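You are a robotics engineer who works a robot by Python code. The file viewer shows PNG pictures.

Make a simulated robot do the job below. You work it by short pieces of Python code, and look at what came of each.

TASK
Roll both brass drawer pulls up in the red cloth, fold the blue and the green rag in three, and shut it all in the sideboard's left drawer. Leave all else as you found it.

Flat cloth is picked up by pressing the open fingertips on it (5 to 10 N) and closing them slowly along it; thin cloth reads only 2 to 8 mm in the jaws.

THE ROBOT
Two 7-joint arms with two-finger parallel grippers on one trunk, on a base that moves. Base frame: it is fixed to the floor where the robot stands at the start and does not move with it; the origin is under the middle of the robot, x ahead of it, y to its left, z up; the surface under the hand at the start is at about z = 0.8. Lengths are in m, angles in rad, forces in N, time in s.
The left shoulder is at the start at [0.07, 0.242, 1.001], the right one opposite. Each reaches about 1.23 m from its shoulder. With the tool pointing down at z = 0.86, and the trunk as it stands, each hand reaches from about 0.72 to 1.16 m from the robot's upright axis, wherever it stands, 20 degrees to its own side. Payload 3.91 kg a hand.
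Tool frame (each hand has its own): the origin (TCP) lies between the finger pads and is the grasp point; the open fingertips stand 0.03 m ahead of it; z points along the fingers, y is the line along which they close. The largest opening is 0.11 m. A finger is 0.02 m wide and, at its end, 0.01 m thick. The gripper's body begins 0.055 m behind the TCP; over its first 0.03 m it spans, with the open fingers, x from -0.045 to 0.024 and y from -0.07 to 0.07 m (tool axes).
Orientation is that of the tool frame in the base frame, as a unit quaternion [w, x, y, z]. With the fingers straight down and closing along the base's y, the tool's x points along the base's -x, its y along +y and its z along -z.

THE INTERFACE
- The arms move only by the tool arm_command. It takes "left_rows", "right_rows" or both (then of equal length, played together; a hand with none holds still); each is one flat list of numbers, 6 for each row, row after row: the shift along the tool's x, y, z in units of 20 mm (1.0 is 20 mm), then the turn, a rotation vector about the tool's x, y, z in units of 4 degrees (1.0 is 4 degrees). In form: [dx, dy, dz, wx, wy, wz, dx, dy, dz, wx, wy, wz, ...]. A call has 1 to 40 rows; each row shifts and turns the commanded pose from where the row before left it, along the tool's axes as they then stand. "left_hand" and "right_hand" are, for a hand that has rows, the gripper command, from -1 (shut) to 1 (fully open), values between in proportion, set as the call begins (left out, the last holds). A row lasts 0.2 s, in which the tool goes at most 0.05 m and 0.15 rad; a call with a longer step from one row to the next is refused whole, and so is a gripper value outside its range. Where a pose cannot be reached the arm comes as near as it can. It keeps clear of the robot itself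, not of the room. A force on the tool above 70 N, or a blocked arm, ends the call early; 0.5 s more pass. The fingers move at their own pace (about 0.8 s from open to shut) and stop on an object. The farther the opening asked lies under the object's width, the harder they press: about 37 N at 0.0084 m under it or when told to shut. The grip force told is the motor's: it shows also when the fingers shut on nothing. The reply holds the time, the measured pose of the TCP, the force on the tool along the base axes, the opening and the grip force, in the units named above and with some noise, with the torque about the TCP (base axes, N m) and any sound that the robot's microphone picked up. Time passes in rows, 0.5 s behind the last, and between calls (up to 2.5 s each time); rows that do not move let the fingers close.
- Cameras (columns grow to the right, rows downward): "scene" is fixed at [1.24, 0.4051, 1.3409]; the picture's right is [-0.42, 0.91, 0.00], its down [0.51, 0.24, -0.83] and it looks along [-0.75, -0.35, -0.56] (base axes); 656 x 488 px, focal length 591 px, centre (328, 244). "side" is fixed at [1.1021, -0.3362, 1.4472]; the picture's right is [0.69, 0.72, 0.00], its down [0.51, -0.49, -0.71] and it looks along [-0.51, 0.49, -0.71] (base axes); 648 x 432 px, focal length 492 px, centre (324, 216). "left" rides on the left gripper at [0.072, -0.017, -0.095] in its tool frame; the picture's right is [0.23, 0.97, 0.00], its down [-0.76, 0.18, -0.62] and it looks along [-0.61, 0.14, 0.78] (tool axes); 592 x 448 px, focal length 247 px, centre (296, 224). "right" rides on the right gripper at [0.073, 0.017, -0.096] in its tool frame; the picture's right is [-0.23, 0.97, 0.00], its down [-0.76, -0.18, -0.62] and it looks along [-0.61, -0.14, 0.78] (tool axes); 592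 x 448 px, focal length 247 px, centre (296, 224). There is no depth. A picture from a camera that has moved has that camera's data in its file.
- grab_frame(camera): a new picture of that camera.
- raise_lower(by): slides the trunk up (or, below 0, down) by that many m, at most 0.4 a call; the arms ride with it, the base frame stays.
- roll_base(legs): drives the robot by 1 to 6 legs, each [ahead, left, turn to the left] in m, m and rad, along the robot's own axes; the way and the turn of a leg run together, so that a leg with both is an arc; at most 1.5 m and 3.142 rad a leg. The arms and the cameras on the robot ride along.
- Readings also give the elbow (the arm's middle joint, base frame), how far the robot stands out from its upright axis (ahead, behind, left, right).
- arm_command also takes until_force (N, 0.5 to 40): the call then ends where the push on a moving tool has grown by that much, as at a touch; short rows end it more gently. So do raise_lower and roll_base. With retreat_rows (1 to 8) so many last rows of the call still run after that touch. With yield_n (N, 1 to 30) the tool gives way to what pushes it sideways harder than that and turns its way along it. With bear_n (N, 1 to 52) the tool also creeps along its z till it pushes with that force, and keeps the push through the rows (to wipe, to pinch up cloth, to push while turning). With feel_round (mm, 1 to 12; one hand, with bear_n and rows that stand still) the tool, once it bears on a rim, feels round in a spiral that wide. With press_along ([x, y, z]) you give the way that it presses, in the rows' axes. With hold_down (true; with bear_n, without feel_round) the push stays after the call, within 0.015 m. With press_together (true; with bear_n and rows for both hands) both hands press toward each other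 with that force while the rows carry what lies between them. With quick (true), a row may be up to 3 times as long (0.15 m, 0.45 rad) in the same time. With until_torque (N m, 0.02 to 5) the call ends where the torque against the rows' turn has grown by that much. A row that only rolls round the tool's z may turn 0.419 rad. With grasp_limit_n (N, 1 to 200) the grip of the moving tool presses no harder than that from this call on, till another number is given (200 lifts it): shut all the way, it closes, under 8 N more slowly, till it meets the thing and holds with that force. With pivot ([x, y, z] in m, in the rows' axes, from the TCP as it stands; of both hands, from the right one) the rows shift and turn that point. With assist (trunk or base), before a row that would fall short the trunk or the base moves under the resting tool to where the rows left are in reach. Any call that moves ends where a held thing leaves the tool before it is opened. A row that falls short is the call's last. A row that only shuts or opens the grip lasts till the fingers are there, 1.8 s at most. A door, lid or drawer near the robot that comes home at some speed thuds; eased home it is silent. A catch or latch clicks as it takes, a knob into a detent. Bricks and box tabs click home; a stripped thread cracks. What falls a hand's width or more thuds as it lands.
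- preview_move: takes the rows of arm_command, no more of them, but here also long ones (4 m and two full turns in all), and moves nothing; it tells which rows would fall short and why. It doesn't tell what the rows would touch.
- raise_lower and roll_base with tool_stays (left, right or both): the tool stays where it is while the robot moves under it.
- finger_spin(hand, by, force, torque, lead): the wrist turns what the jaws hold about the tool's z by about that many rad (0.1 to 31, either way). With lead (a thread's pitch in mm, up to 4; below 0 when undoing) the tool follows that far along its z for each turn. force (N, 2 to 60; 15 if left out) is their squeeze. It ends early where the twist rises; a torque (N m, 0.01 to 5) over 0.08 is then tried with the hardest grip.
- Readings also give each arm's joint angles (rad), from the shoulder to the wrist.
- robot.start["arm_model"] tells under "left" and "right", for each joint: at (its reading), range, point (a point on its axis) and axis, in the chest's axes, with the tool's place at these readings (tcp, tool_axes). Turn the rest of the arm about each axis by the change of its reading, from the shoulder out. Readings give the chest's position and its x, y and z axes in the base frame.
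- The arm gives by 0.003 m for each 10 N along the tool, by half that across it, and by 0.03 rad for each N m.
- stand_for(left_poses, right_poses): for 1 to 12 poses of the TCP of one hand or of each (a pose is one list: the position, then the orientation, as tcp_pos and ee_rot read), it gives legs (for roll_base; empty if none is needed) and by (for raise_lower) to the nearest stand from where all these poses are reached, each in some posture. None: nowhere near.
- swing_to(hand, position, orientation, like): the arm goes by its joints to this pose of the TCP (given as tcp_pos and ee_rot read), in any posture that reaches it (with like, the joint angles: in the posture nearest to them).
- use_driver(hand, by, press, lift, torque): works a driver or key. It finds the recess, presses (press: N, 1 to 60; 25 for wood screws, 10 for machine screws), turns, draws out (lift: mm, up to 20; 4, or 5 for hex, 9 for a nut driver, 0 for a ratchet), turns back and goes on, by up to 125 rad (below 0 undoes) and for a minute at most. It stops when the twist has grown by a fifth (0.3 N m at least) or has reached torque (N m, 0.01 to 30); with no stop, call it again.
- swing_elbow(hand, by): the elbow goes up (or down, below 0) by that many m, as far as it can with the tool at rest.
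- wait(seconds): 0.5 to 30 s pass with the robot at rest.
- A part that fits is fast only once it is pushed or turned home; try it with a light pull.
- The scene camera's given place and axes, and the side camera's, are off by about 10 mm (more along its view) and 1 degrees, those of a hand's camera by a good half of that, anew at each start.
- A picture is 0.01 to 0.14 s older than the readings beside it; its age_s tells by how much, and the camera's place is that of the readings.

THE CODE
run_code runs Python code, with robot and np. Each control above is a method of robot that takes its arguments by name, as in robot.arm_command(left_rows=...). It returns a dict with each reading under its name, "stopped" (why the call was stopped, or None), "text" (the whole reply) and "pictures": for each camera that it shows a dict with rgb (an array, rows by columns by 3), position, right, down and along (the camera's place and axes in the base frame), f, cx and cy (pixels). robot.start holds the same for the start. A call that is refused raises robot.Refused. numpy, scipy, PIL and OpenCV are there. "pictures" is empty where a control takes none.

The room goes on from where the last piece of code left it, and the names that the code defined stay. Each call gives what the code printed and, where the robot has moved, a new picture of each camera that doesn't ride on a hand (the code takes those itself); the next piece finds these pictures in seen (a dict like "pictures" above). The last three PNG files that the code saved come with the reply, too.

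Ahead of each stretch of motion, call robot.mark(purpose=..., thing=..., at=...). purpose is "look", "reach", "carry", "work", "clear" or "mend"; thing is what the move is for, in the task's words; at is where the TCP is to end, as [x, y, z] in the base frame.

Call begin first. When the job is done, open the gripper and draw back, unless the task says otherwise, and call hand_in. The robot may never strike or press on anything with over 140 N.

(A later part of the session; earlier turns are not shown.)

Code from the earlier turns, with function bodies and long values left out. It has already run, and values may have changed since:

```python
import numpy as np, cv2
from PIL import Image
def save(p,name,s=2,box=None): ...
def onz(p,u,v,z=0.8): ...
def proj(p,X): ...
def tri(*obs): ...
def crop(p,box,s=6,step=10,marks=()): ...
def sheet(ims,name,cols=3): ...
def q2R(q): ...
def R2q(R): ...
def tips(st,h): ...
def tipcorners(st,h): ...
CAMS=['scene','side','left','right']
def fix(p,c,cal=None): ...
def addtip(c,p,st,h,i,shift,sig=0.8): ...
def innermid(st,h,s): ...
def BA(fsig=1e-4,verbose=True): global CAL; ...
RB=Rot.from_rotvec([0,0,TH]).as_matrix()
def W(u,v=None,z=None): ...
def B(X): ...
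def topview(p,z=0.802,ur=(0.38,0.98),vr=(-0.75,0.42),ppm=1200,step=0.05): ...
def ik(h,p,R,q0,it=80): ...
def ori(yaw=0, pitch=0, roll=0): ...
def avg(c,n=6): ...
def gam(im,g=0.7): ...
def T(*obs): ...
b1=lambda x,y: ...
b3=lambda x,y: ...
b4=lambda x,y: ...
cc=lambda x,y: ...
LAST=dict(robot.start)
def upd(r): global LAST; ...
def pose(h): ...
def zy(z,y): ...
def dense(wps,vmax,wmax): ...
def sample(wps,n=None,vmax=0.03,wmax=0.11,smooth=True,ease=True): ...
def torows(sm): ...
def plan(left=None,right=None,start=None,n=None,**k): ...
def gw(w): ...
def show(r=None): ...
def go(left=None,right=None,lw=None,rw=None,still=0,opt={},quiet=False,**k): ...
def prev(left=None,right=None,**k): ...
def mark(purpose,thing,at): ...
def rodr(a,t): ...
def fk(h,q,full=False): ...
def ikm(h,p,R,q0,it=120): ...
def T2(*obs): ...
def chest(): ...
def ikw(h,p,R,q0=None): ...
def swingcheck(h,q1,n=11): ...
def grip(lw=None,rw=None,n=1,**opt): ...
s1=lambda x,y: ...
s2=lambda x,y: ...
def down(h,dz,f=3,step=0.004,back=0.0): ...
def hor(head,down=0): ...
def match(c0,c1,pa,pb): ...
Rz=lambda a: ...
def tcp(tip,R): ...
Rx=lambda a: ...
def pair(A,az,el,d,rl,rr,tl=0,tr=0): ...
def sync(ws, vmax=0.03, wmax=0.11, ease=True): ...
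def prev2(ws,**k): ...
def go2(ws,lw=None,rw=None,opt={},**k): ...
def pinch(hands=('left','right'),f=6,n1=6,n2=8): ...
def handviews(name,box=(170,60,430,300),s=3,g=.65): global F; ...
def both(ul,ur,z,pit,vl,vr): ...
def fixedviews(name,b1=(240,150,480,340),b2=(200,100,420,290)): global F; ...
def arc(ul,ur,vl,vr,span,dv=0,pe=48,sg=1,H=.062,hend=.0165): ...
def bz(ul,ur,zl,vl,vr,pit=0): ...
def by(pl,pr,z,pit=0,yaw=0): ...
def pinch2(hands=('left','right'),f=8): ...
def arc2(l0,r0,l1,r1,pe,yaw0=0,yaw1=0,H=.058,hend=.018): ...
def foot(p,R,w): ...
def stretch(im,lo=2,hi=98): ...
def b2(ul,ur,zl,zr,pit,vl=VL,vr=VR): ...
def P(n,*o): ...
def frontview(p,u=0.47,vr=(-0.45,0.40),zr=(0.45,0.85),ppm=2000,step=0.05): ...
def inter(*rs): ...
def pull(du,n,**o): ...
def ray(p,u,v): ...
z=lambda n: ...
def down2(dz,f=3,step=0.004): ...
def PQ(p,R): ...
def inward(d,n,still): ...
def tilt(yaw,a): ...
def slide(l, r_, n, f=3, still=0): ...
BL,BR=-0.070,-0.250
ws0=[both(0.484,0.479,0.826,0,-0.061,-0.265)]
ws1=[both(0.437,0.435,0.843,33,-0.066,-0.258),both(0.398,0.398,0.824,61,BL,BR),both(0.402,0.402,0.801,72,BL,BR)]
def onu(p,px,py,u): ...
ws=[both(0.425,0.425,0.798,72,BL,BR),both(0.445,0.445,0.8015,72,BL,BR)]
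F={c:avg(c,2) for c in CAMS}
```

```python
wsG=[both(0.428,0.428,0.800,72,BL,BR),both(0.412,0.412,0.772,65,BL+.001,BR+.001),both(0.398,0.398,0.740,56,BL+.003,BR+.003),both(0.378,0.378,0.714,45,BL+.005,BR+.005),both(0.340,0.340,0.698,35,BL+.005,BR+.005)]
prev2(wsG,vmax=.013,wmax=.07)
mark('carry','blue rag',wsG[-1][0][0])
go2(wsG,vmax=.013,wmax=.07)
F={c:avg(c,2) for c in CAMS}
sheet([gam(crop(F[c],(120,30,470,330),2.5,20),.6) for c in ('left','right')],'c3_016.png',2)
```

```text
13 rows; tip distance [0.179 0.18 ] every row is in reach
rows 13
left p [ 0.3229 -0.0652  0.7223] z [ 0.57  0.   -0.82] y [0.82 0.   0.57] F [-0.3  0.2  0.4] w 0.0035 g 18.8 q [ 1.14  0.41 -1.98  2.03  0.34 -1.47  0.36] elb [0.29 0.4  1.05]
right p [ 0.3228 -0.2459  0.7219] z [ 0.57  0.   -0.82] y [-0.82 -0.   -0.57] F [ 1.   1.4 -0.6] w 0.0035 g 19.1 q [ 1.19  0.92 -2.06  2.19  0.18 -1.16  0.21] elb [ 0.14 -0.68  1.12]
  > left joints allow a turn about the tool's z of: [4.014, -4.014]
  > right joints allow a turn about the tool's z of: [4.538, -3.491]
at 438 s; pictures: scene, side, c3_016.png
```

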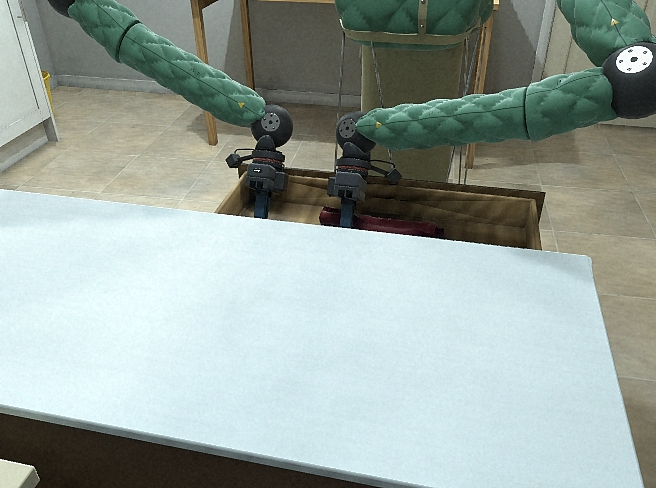

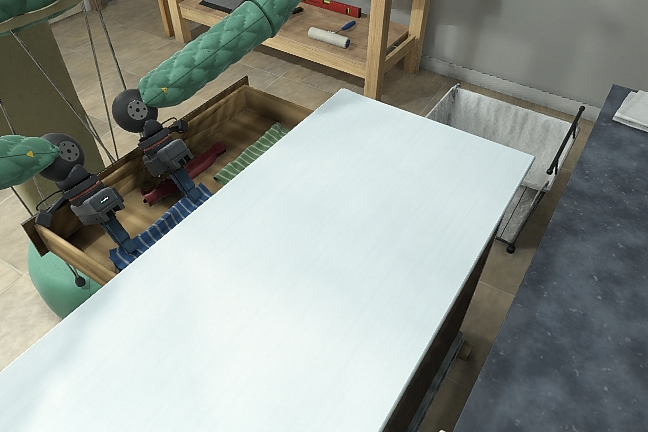

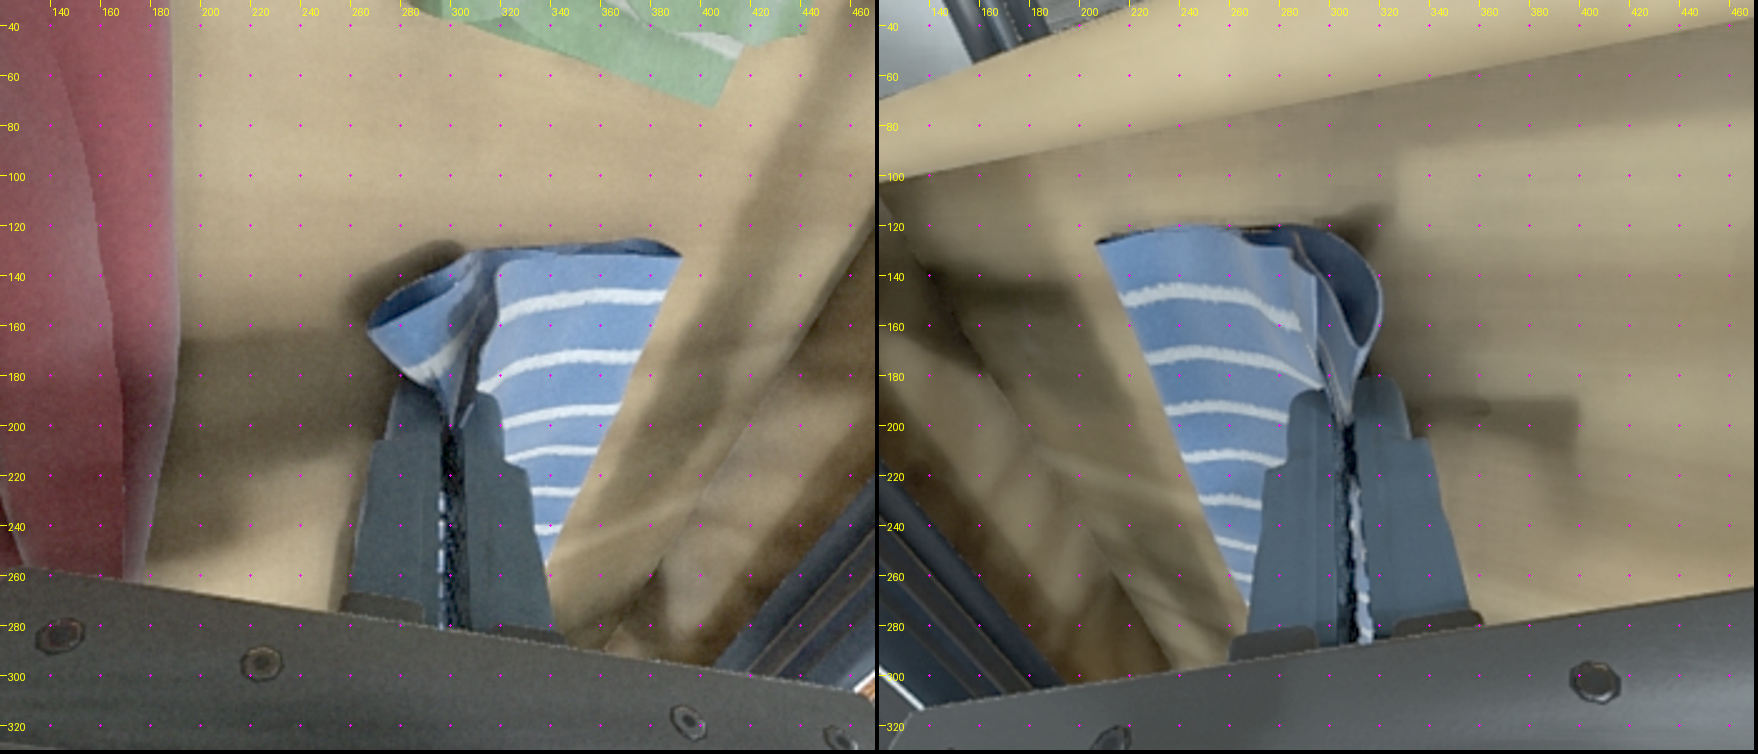

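```python
ws=[both(0.320,0.320,0.713,35,BL+.005,BR+.005),both(0.308,0.308,0.765,33,BL+.007,BR+.003),both(0.275,0.295,0.84,30,BL+.015,BR-.01)]
mark('clear','blue rag',ws[-1][0][0])
grip(0.027,0.027,n=1,grasp_limit_n=200)
go2(ws,vmax=.022,wmax=.08)
F={c:avg(c,3) for c in CAMS}
sheet([gam(topview(F[c],0.688,(0.15,0.52),(-0.36,0.33),1400),.6) for c in ('left','right')],'c3_017.png',2)
sheet([gam(Image.fromarray(F[c]['rgb']),.6) for c in ('left','right')],'c3_018.png',2)
```

```text
left p [ 0.3226 -0.065   0.7219] z [ 0.57  0.   -0.82] y [0.82 0.   0.57] F [-0.3  0.6 -0.1] w 0.0266 g 0.0 q [ 1.14  0.41 -1.98  2.03  0.34 -1.47  0.36] elb [0.29 0.4  1.05]
right p [ 0.3227 -0.2458  0.7224] z [ 0.57  0.   -0.82] y [-0.82 -0.   -0.57] F [ 1.   0.9 -0.8] w 0.0266 g 0.1 q [ 1.19  0.92 -2.06  2.19  0.18 -1.16  0.21] elb [ 0.14 -0.68  1.12]
  > left joints allow a turn about the tool's z of: [4.014, -4.014]
  > right joints allow a turn about the tool's z of: [4.538, -3.491]
rows 9
left p [ 0.2601 -0.0546  0.8658] z [ 0.5  -0.   -0.86] y [ 0.86 -0.01  0.5 ] F [-0.3  0.4 -0.2] w 0.0266 g 0.1 q [ 1.25  0.45 -1.86  2.32  0.57 -1.67  0.37] elb [0.31 0.42 1.1 ]
right p [ 0.2805 -0.2598  0.8659] z [ 0.5  -0.   -0.87] y [-0.87 -0.   -0.5 ] F [ 1.   0.7 -1.2] w 0.0266 g 0.2 q [ 1.38  1.07 -2.02  2.45  0.46 -1.27  0.07] elb [ 0.1  -0.72  1.2 ]
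  > left joints allow a turn about the tool's z of: [4.189, -4.189]
  > right joints allow a turn about the tool's z of: [4.712, -3.316]
at 442 s; pictures: scene, side, c3_017.png, c3_018.png
```

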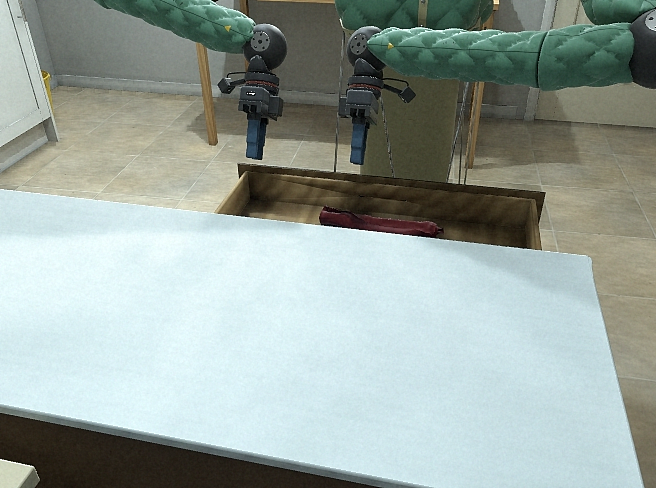

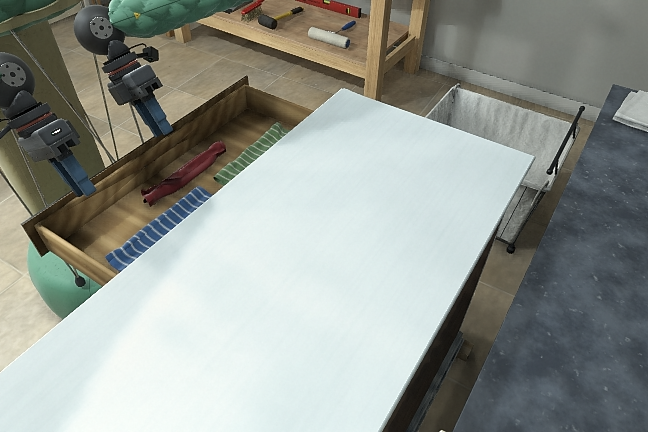

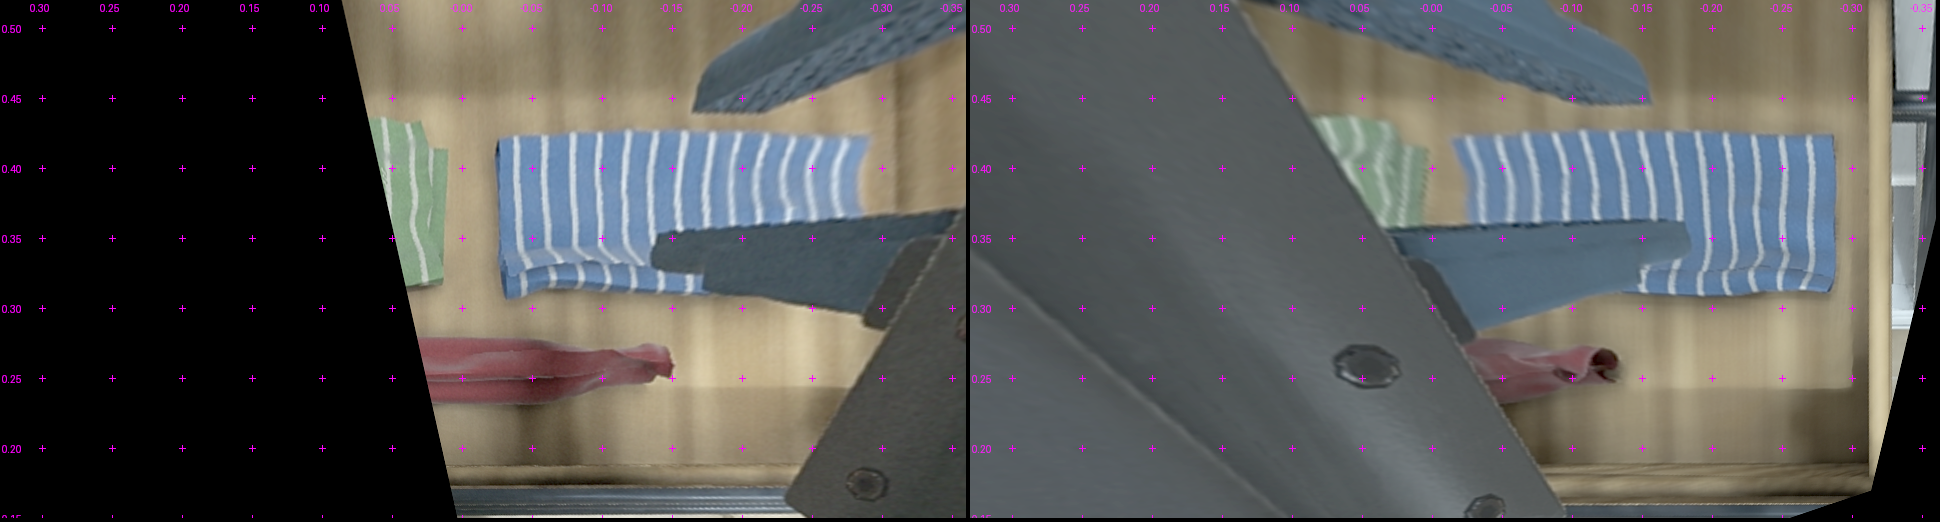

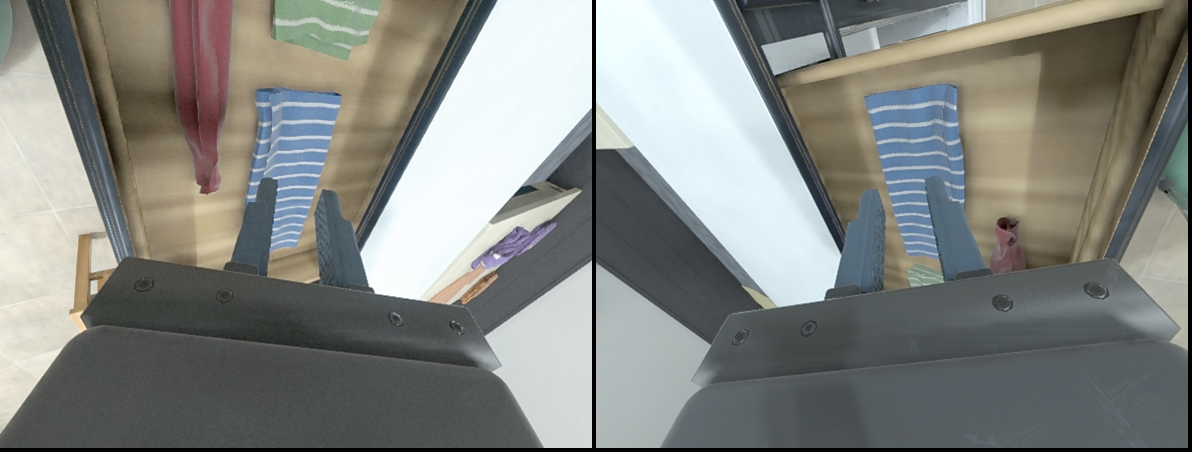

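```python
F={c:avg(c,6) for c in CAMS}
sheet([gam(crop(F['left'],(150,60,360,260),4.4,20),.7),gam(crop(F['right'],(250,70,460,280),4.2,20),.7)],'c3_019.png',2)
sheet([gam(crop(F['side'],(90,110,300,280),7,20),.6)],'c3_020.png',1)
```

```text
at 442 s; pictures: c3_019.png, c3_020.png
```

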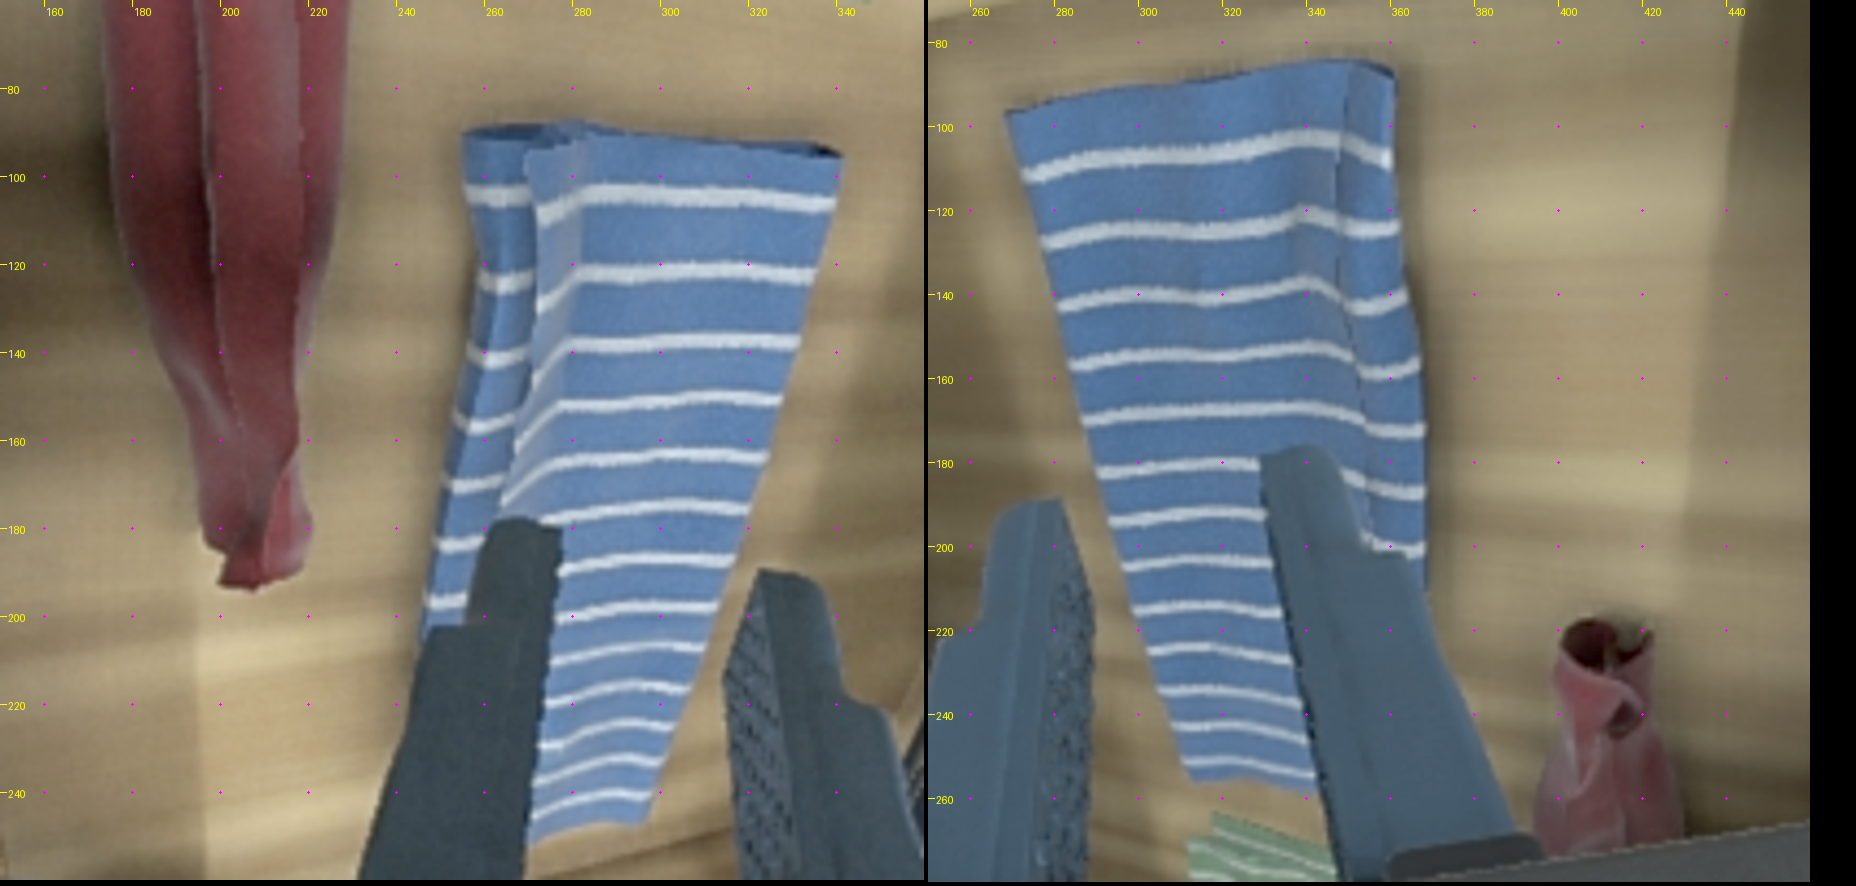

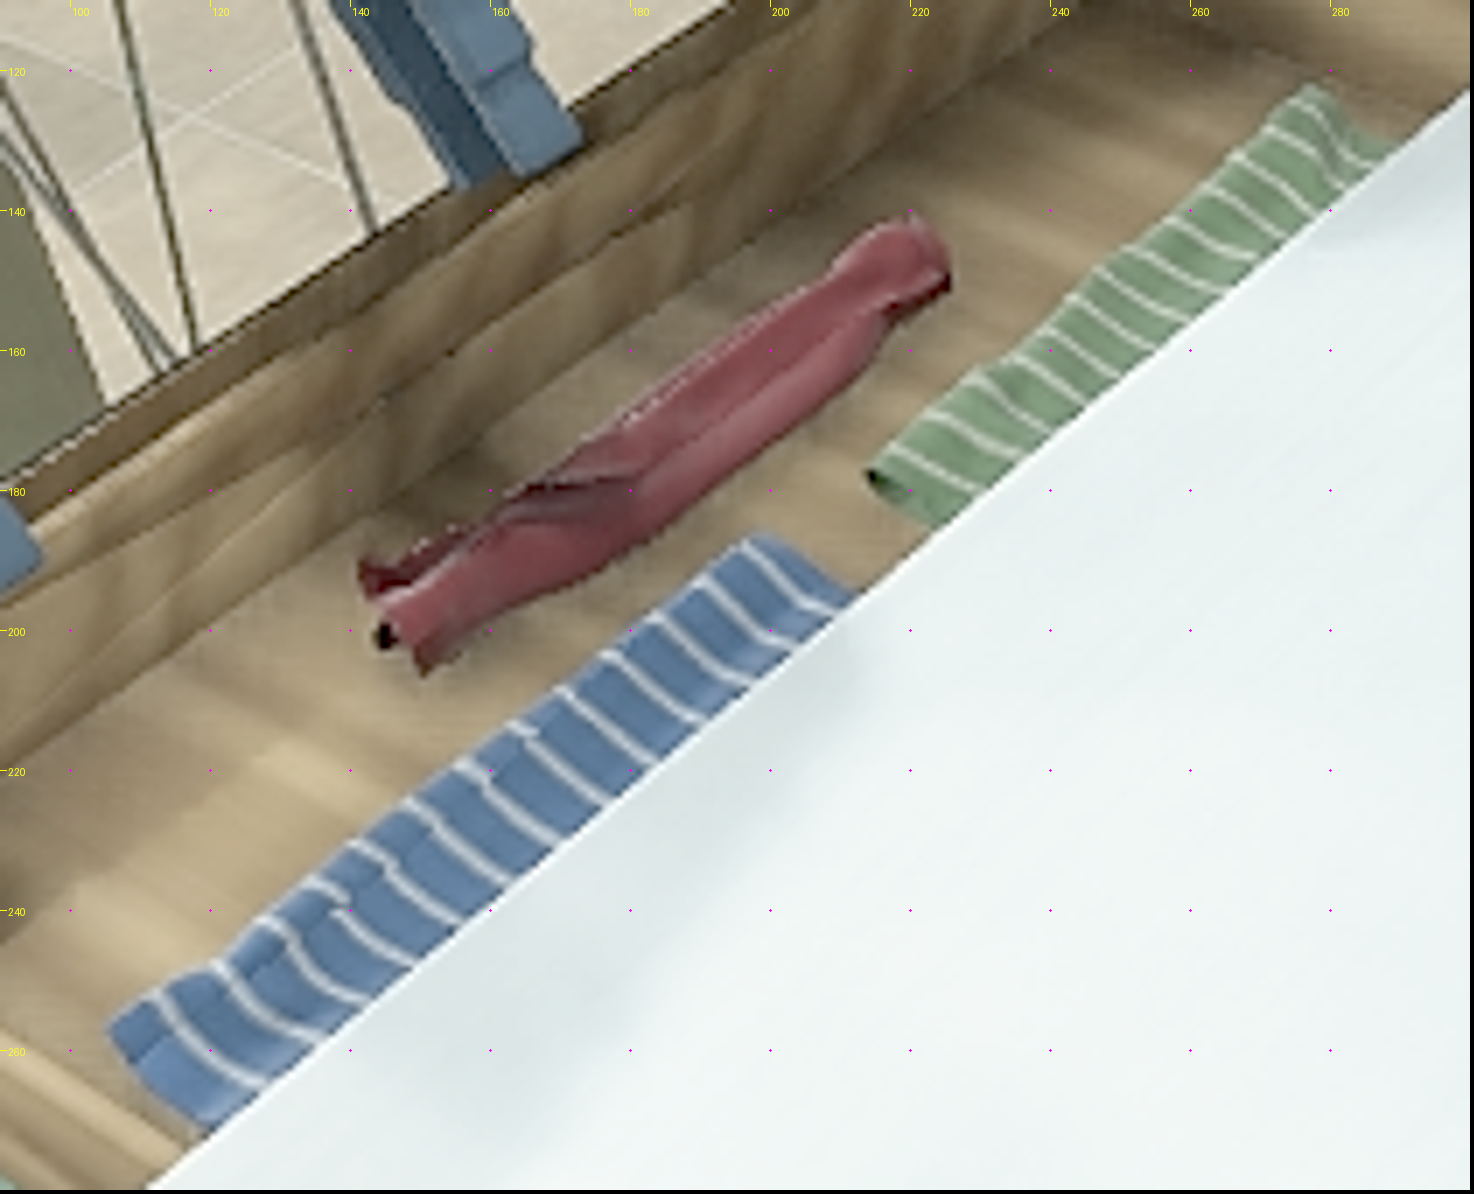

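```python
print([np.round(j['range'],2) for j in robot.start['arm_model']['left']['joints']] if 'joints' in robot.start['arm_model']['left'] else robot.start['arm_model']['left'].keys())
print(LAST['text'][-900:])
for pit in (10,20,30,40):
    for v in (-0.012,-0.05):
        R=ori(-90,pit)
        print(pit,v,[ (np.round(x[0],2),round(float(x[2]),2)) for x in (ikw('left',*tcp((0.135,v,0.80),R)),ikw('left',*tcp((0.135,v,0.717),R)))])
```

```text
dict_keys(['at', 'range', 'point', 'axis', 'slides', 'tcp', 'tool_axes'])
, 0.3, -0.2]
left_torque: [-0.02, -0.06, -0.02]
left_gripper_width: 0.0266
left_grip_force: 0.1
left_joint angles: [1.253, 0.449, -1.861, 2.316, 0.567, -1.667, 0.374]
left_elbow: [0.209, 0.477, 1.104]
right_tcp_pos: [0.3306, -0.1921, 0.8659]
right_ee_rot: [-0.202, 0.755, -0.602, 0.163]
right_force: [0.8, 0.9, -1.2]
right_torque: [-0.09, 0.01, -0.06]
right_gripper_width: 0.0266
right_grip_force: 0.2
right_joint angles: [1.381, 1.07, -2.019, 2.452, 0.461, -1.271, 0.072]
right_elbow: [0.258, -0.684, 1.201]
left joints allow a turn about the tool's z of: [4.189, -4.189]
right joints allow a turn about the tool's z of: [4.712, -3.316]
trunk travel left (down, up): [-0.715, 0.225]
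robot x, y, heading: [-0.2334, -0.0688, 0.21]
stands out: [0.65, 0.27, 0.53, 0.79]
chest position: [-0.2206, -0.0718, 1.2703]
chest axes: [[0.9781, 0.2082, -0.0079], [-0.2082, 0.9781, 0.0022], [0.0082, -0.0005, 1.0]]
10 -0.012 [(array([ 1.25,  0.49, -1.99,  2.43,  0.8 , -1.52,  0.5 ]), 0.08), (array([ 1.02,  0.54, -1.93,  2.32,  0.63, -1.53,  0.36]), 0.2)]
10 -0.05 [(array([ 1.28,  0.39, -2.  ,  2.39,  0.84, -1.51,  0.56]), 0.13), (array([ 1.06,  0.44, -1.95,  2.27,  0.67, -1.53,  0.42]), 0.24)]
20 -0.012 [(array([ 1.25,  0.44, -2.06,  2.46,  0.61, -1.63,  0.6 ]), 0.05), (array([ 0.96,  0.53, -1.94,  2.34,  0.39, -1.64,  0.39]), 0.17)]
20 -0.05 [(array([ 1.3 ,  0.32, -2.08,  2.42,  0.67, -1.62,  0.67]), 0.1), (array([ 1.02,  0.42, -1.99,  2.3 ,  0.46, -1.64,  0.47]), 0.21)]
30 -0.012 [(array([ 1.23,  0.38, -2.13,  2.48,  0.42, -1.77,  0.67]), 0.04), (array([ 0.68,  0.57, -1.76,  2.35,  0.06, -1.76,  0.18]), 0.16)]
30 -0.05 [(array([ 1.3 ,  0.25, -2.17,  2.43,  0.51, -1.74,  0.78]), 0.08), (array([ 0.85,  0.44, -1.92,  2.31,  0.17, -1.78,  0.36]), 0.21)]
40 -0.012 [(array([ 0.53,  0.55, -1.6 ,  2.47, -0.2 , -1.92, -0.03]), 0.04), (array([-0.08,  0.48, -1.09,  2.34, -0.5 , -1.57, -0.46]), 0.18)]
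40 -0.05 [(array([ 1.3 ,  0.17, -2.25,  2.43,  0.38, -1.88,  0.86]), 0.09), (array([-0.11,  0.38, -1.08,  2.29, -0.55, -1.57, -0.52]), 0.22)]
at 442 s; pictures: none, as the robot has not moved
```

```python
LP=lambda u,v,z_,p: tcp((u,v,z_),ori(-90,p))
wa=[LP(0.175,-0.046,0.812,23),LP(0.130,-0.040,0.772,20),LP(0.128,-0.040,0.728,21),LP(0.142,-0.040,0.714,23)]
wb=[LP(0.25,-0.040,0.714,34),LP(0.35,-0.040,0.713,45),LP(0.430,-0.040,0.712,52)]
prev(left=wa+wb)
prev(left=wa,vmax=.025)
```

```text
19 rows: every row is in reach
11 rows: every row is in reach
at 442 s; pictures: scene, side
```

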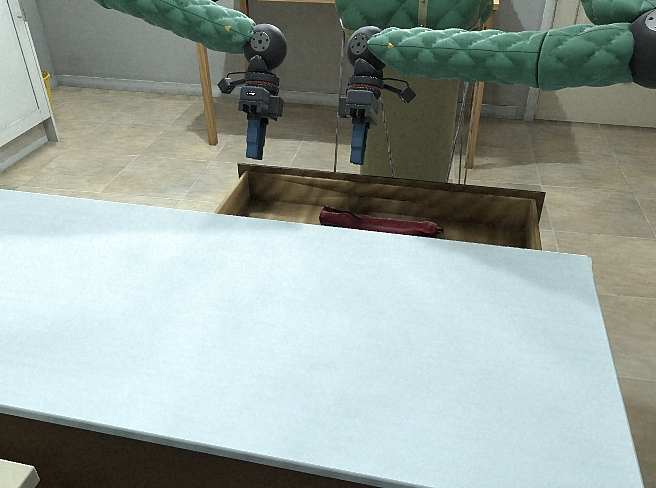

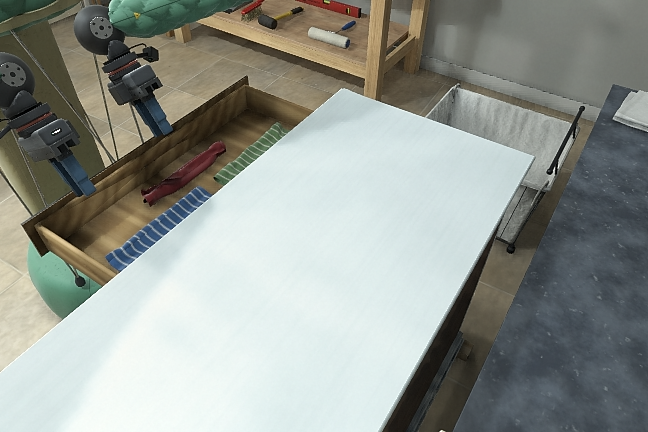

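```python
mark('reach',"sideboard's left drawer",wa[-1][0])
go(left=wa,lw=0.0,vmax=.025)
F={c:avg(c,2) for c in CAMS}
sheet([gam(Image.fromarray(F[c]['rgb']),.6) for c in ('left','right')],'c3_021.png',2)
```

```text
rows 11
left p [ 0.1304 -0.0405  0.7418] z [ 0.39 -0.   -0.92] y [0.92 0.   0.39] F [-0.3  0.7 -0.1] w 0.0 g 25.8 q [ 1.05  0.42 -2.04  2.31  0.4  -1.66  0.51] elb [0.27 0.41 1.  ]
right p [ 0.2805 -0.2598  0.8655] z [ 0.5  -0.   -0.87] y [-0.87 -0.   -0.5 ] F [ 0.9  1.  -0.7] w 0.0266 g 0.0 q [ 1.38  1.07 -2.02  2.45  0.46 -1.27  0.07] elb [ 0.1  -0.72  1.2 ]
  > left joints allow a turn about the tool's z of: [4.189, -4.014]
at 444 s; pictures: scene, side, c3_021.png
```

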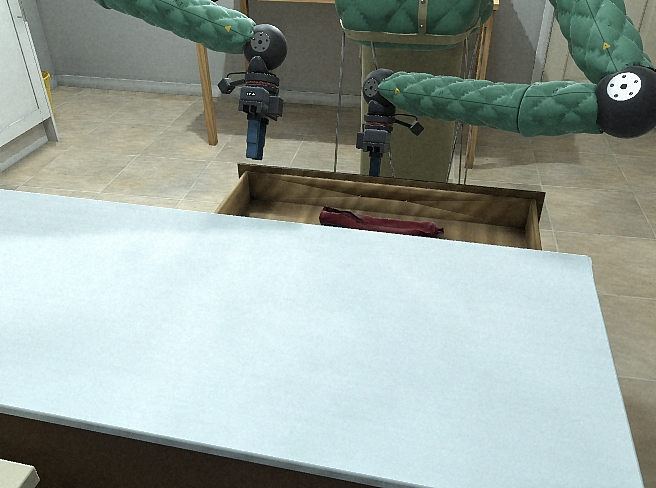

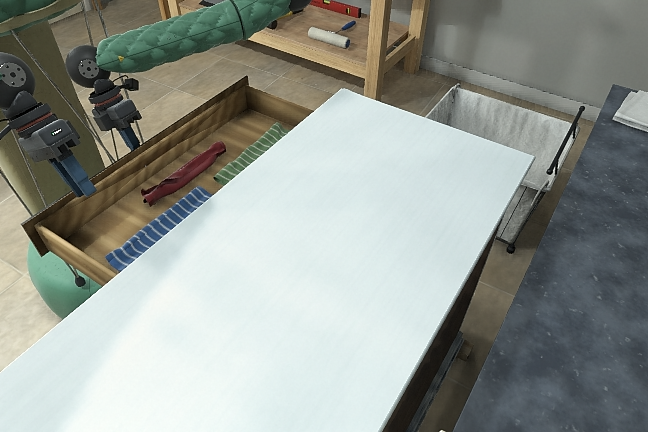

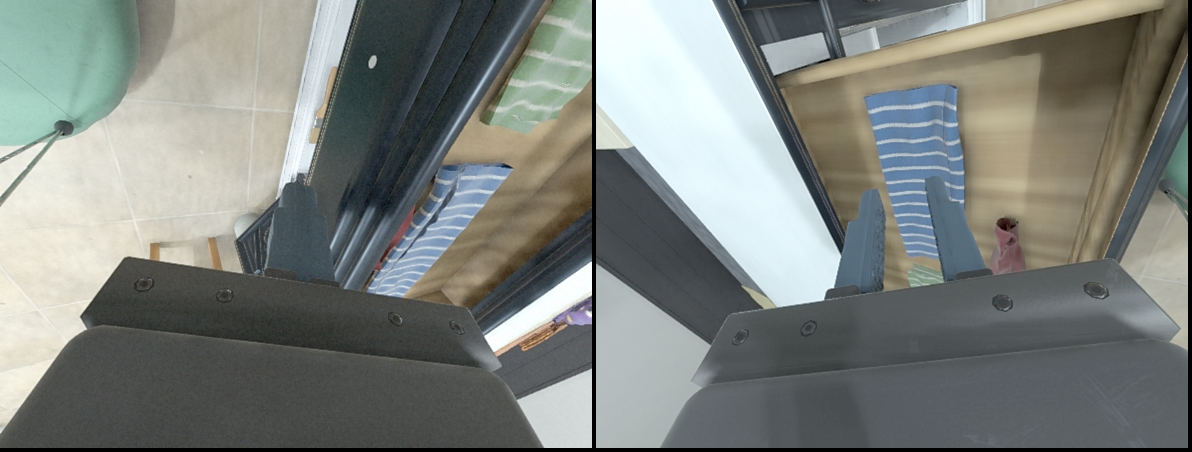

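```python
mark('work',"sideboard's left drawer",LP(0.446,-0.040,0.712,52)[0])
pts=[LP(0.142,-0.040,0.714,23)]+wb
us=np.array([0.142,0.25,0.35,0.430]);zs=np.array([0.714,0.714,0.713,0.712]);ps=np.array([23,34,45,52])
st=np.r_[0.004,0.005,0.008,0.012,[0.016]*15,0.012,0.008];st=st/st.sum()*(0.430-0.142)
uu=0.142+np.cumsum(st)
sm=[pose('left')]+[LP(u,-0.040,np.interp(u,us,zs),np.interp(u,us,ps)) for u in uu]
r=upd(robot.arm_command(left_rows=torows(sm)));show(r)
F={c:avg(c,2) for c in CAMS}
sheet([gam(Image.fromarray(F[c]['rgb']),.6) for c in ('left','right')],'c3_022.png',2)
```

```text
left p [ 0.4023 -0.039   0.7294] z [ 0.78  0.   -0.62] y [ 0.62 -0.    0.78] F [-9.2  3.2 -3.5] w 0.0 g 25.4 q [ 1.2   0.42 -2.06  1.96  0.09 -1.46  0.44] elb [0.3  0.41 1.07]
right p [ 0.2804 -0.2599  0.8658] z [ 0.5  -0.   -0.87] y [-0.87 -0.   -0.5 ] F [ 0.8  0.8 -0.8] w 0.0266 g 0.0 q [ 1.38  1.07 -2.02  2.45  0.46 -1.27  0.07] elb [ 0.1  -0.72  1.2 ]
  > left joints allow a turn about the tool's z of: [3.84, -4.014]
at 449 s; pictures: scene, side, c3_022.png
```

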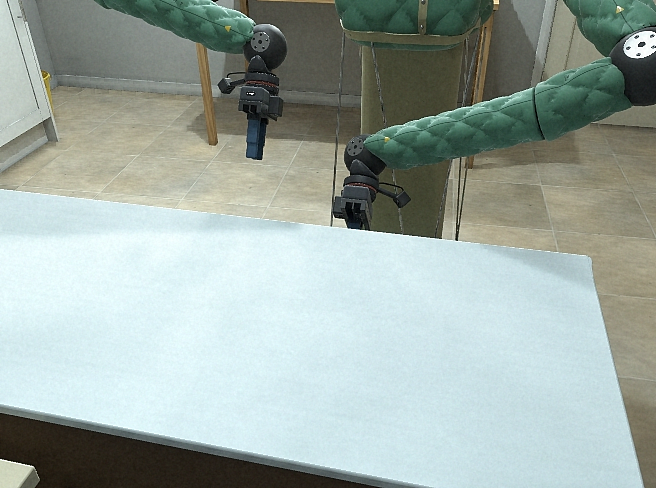

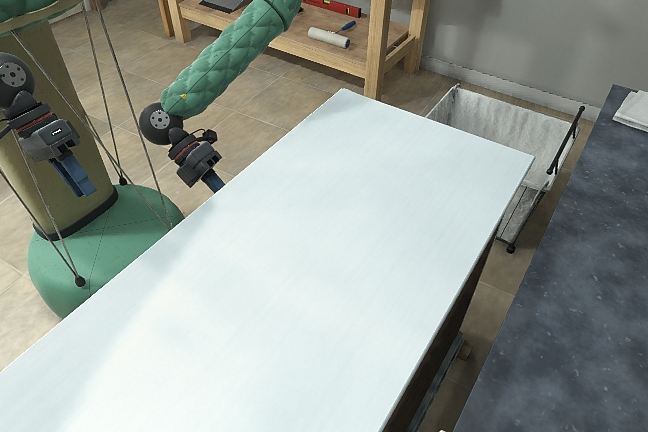

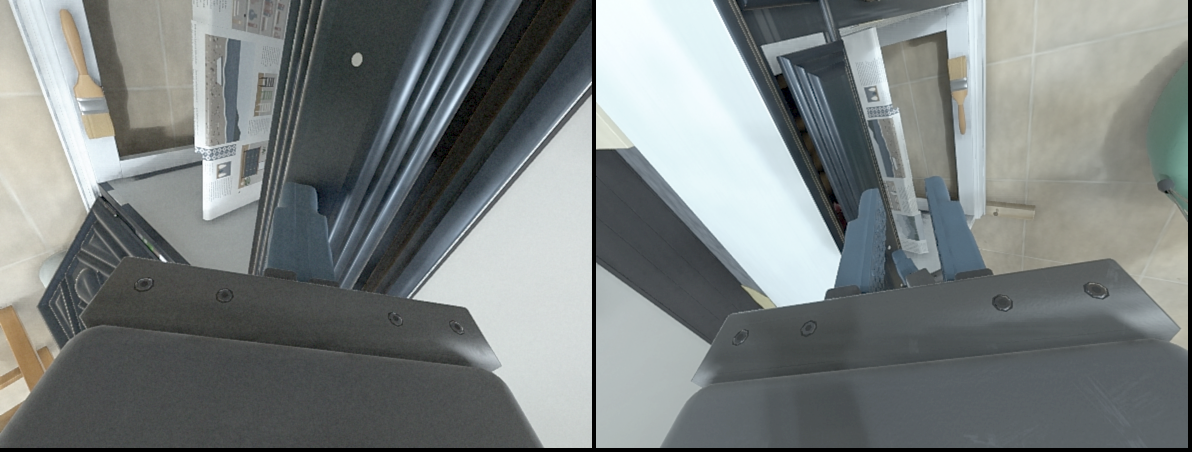

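```python
p,R=pose('left');d=R.T@np.array([0.003,0,0])/0.02
r=upd(robot.arm_command(left_rows=[float(x) for x in (list(d)+[0,0,0])*10],until_force=9));show(r)
p,R=pose('left');print('tip',p+.03*R[:,2])
F={c:avg(c,2) for c in CAMS}
sheet([gam(Image.fromarray(F[c]['rgb']),.6) for c in ('left','right')],'c3_023.png',2)
```

```text
STOPPED stopped in row 9 (left hand): the force on the tool changed by as much as was asked; the commanded pose now lies on the row's line, as far along as the tool got
left p [ 0.421  -0.0401  0.7303] z [ 0.78  0.01 -0.62] y [ 0.62 -0.    0.78] F [-2.8  1.6 -2.2] w 0.0 g 25.7 q [ 1.21  0.42 -2.04  1.93  0.1  -1.44  0.42] elb [0.3  0.41 1.07]
right p [ 0.2809 -0.26    0.8654] z [ 0.5  -0.   -0.87] y [-0.87 -0.   -0.5 ] F [ 1.2  0.7 -0.5] w 0.0266 g 0.0 q [ 1.38  1.07 -2.02  2.45  0.46 -1.27  0.07] elb [ 0.1  -0.72  1.2 ]
  > left joints allow a turn about the tool's z of: [3.84, -4.014]
  > heard: thud
  > stopped in row 9 (left hand): the force on the tool changed by as much as was asked; the commanded pose now lies on the row's line, as far along as the tool got
tip [ 0.4445 -0.0398  0.7116]
at 451 s; pictures: scene, side, c3_023.png
```

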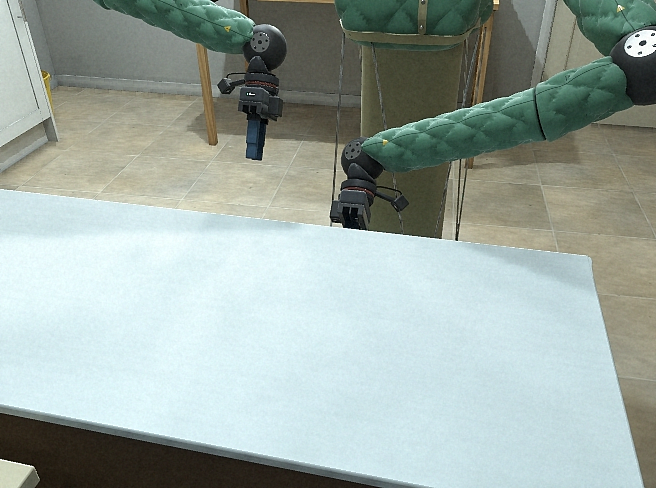

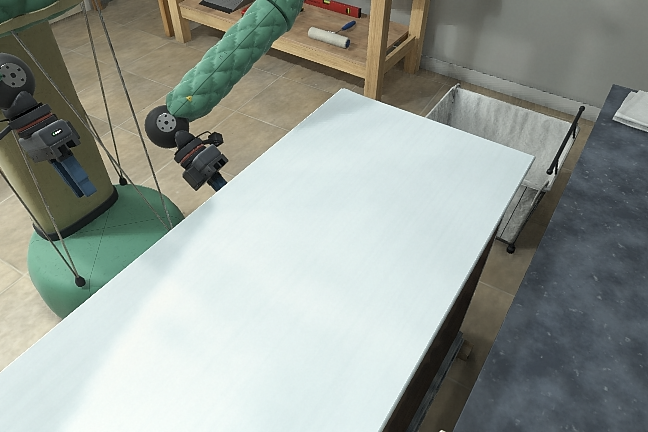

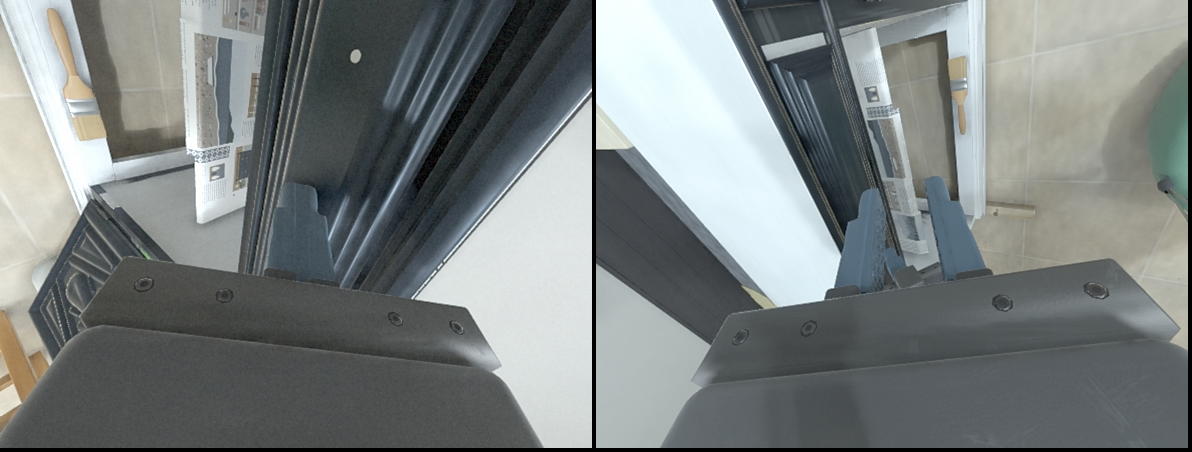

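```python
end=LP(0.29,0.06,0.83,35)
mark('clear',"sideboard's left drawer",end[0])
go(left=[LP(0.405,-0.036,0.728,51)],vmax=.025,quiet=True)
go(left=[LP(0.335,0.0,0.775,44),end],right=[pose('right')],lw=0.11,rw=0.11,vmax=.03)
F={c:avg(c,4) for c in CAMS}
sheet([gam(Image.fromarray(F[c]['rgb']),.55) for c in ('left','right')],'c3_024.png',2)
sheet([frontview(F[c],0.455,(-0.45,0.40),(0.6,0.83),1800) for c in ('left','right')],'c3_025.png',1)
```

```text
rows 7
left p [0.2727 0.06   0.8542] z [ 0.57 -0.   -0.82] y [ 0.82 -0.    0.57] F [-0.4  0.9 -0.3] w 0.1099 g 0.0 q [ 1.32  0.69 -2.    2.41  0.4  -1.54  0.35] elb [0.26 0.53 1.14]
right p [ 0.2805 -0.2607  0.8656] z [ 0.5   0.   -0.87] y [-0.87 -0.   -0.5 ] F [ 0.7  0.6 -1. ] w 0.1095 g 0.1 q [ 1.38  1.08 -2.02  2.45  0.47 -1.26  0.07] elb [ 0.1  -0.73  1.2 ]
  > left joints allow a turn about the tool's z of: [3.84, -4.363]
  > right joints allow a turn about the tool's z of: [4.712, -3.316]
at 454 s; pictures: scene, side, c3_024.png, c3_025.png
```

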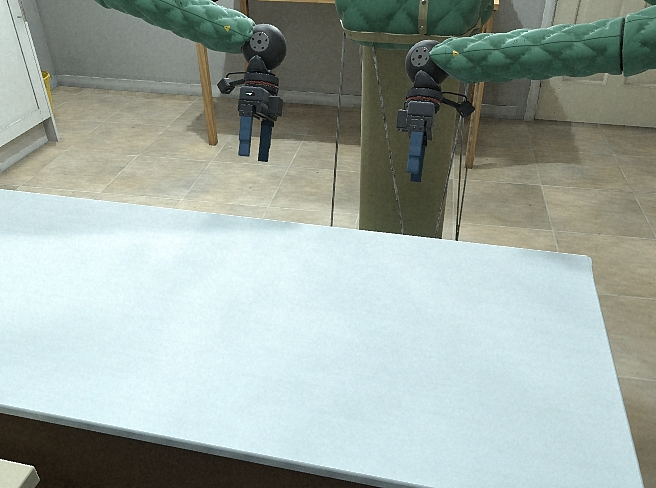

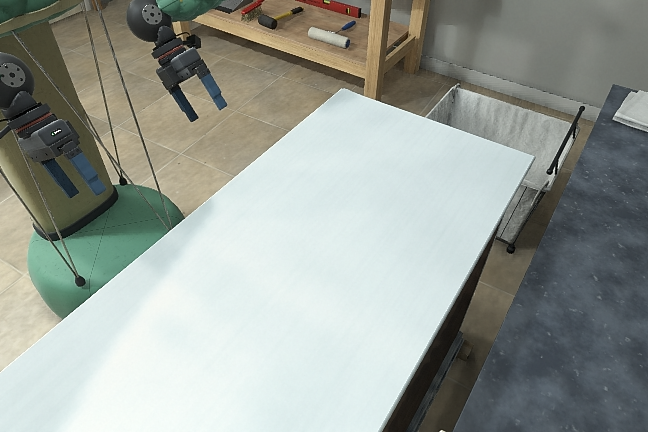

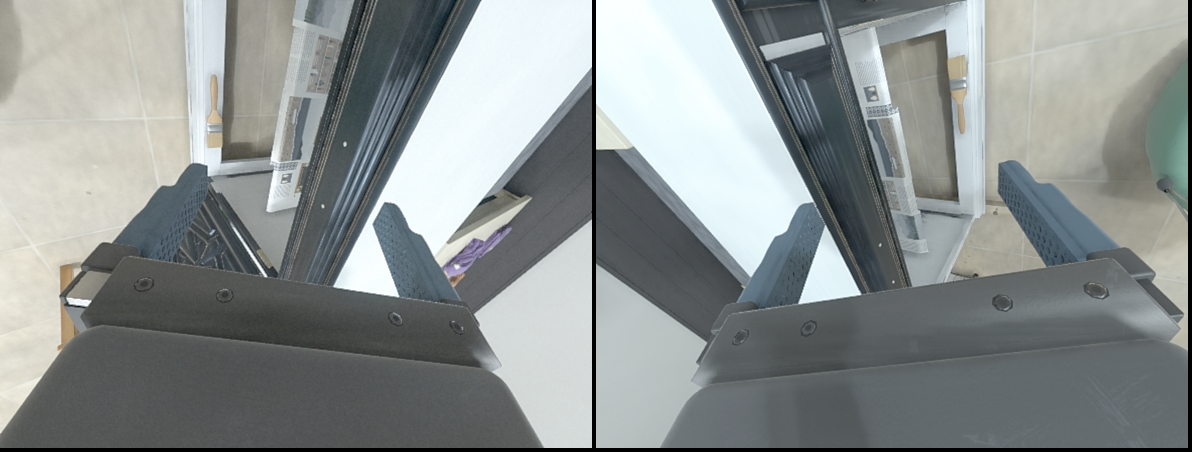

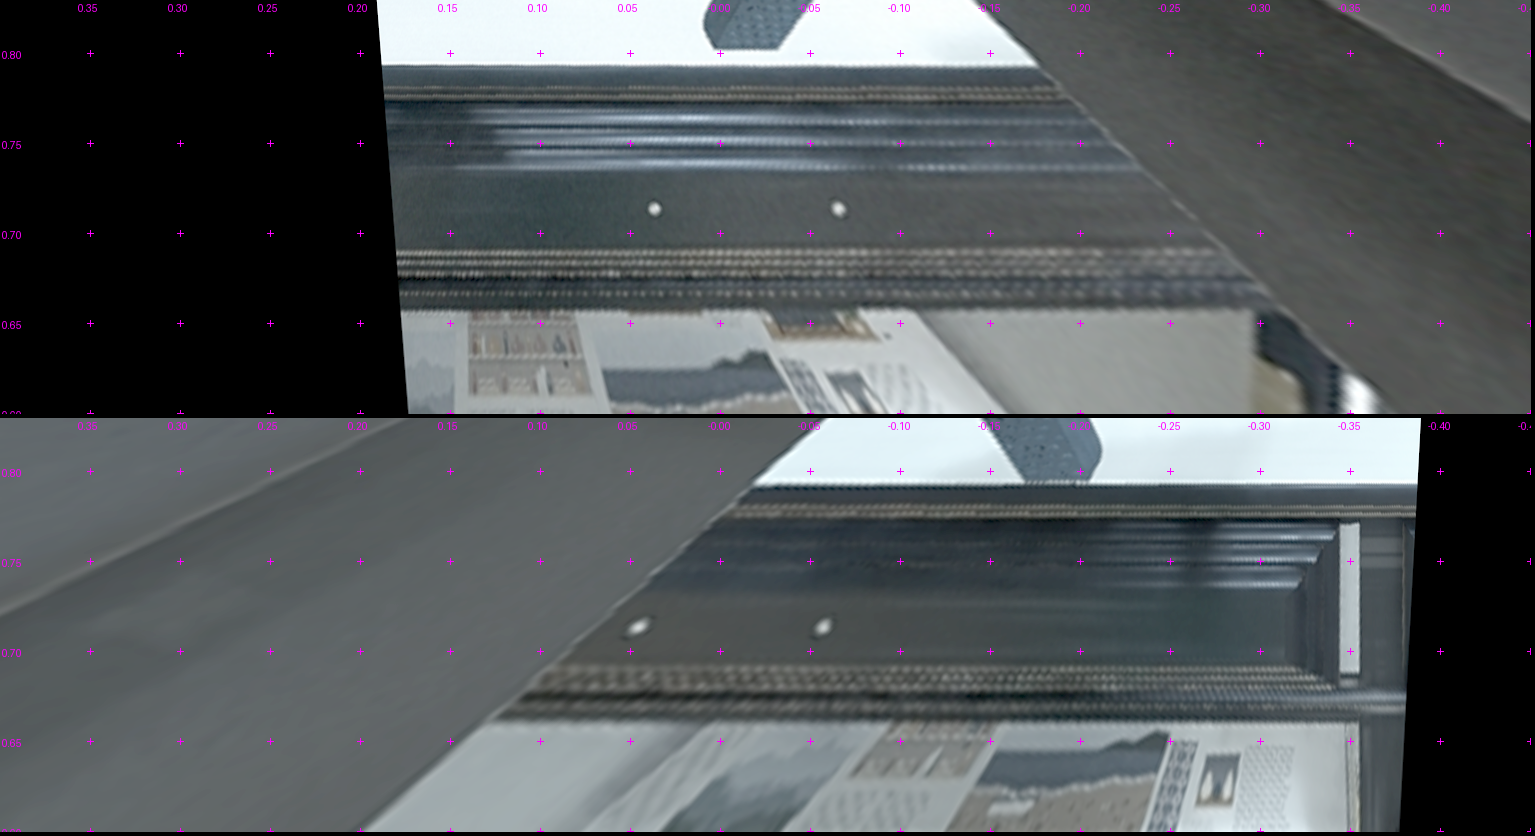

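```python
def blob(c,x,y,r=5):
    a=F[c]['rgb'].astype(float).mean(2)[y-r:y+r+1,x-r:x+r+1];a=np.clip(a-np.median(a)-0.3*(a.max()-np.median(a)),0,None)
    Y,X=np.mgrid[y-r:y+r+1,x-r:x+r+1];return (a*X).sum()/a.sum()+.5,(a*Y).sum()/a.sum()+.5
def tri(obs):
    A=np.zeros((3,3));b=np.zeros(3)
    for c,q in obs:
        o,d=ray(F[c],*q);d=d/np.linalg.norm(d);M=np.eye(3)-np.outer(d,d);A+=M;b+=M@o
    return B(np.linalg.solve(A,b))
for l,r_ in(((345,144),(297,282)),((323,206),(284,245))):
    print(tri([('left',blob('left',*l)),('right',blob('right',*r_,3))]).round(4))
```

```text
[0.4507 0.0384 0.7182]
[ 0.4509 -0.0622  0.718 ]
at 454 s; pictures: none, as the robot has not moved
```

Request:
hand_in()

```text
Handed in.
```

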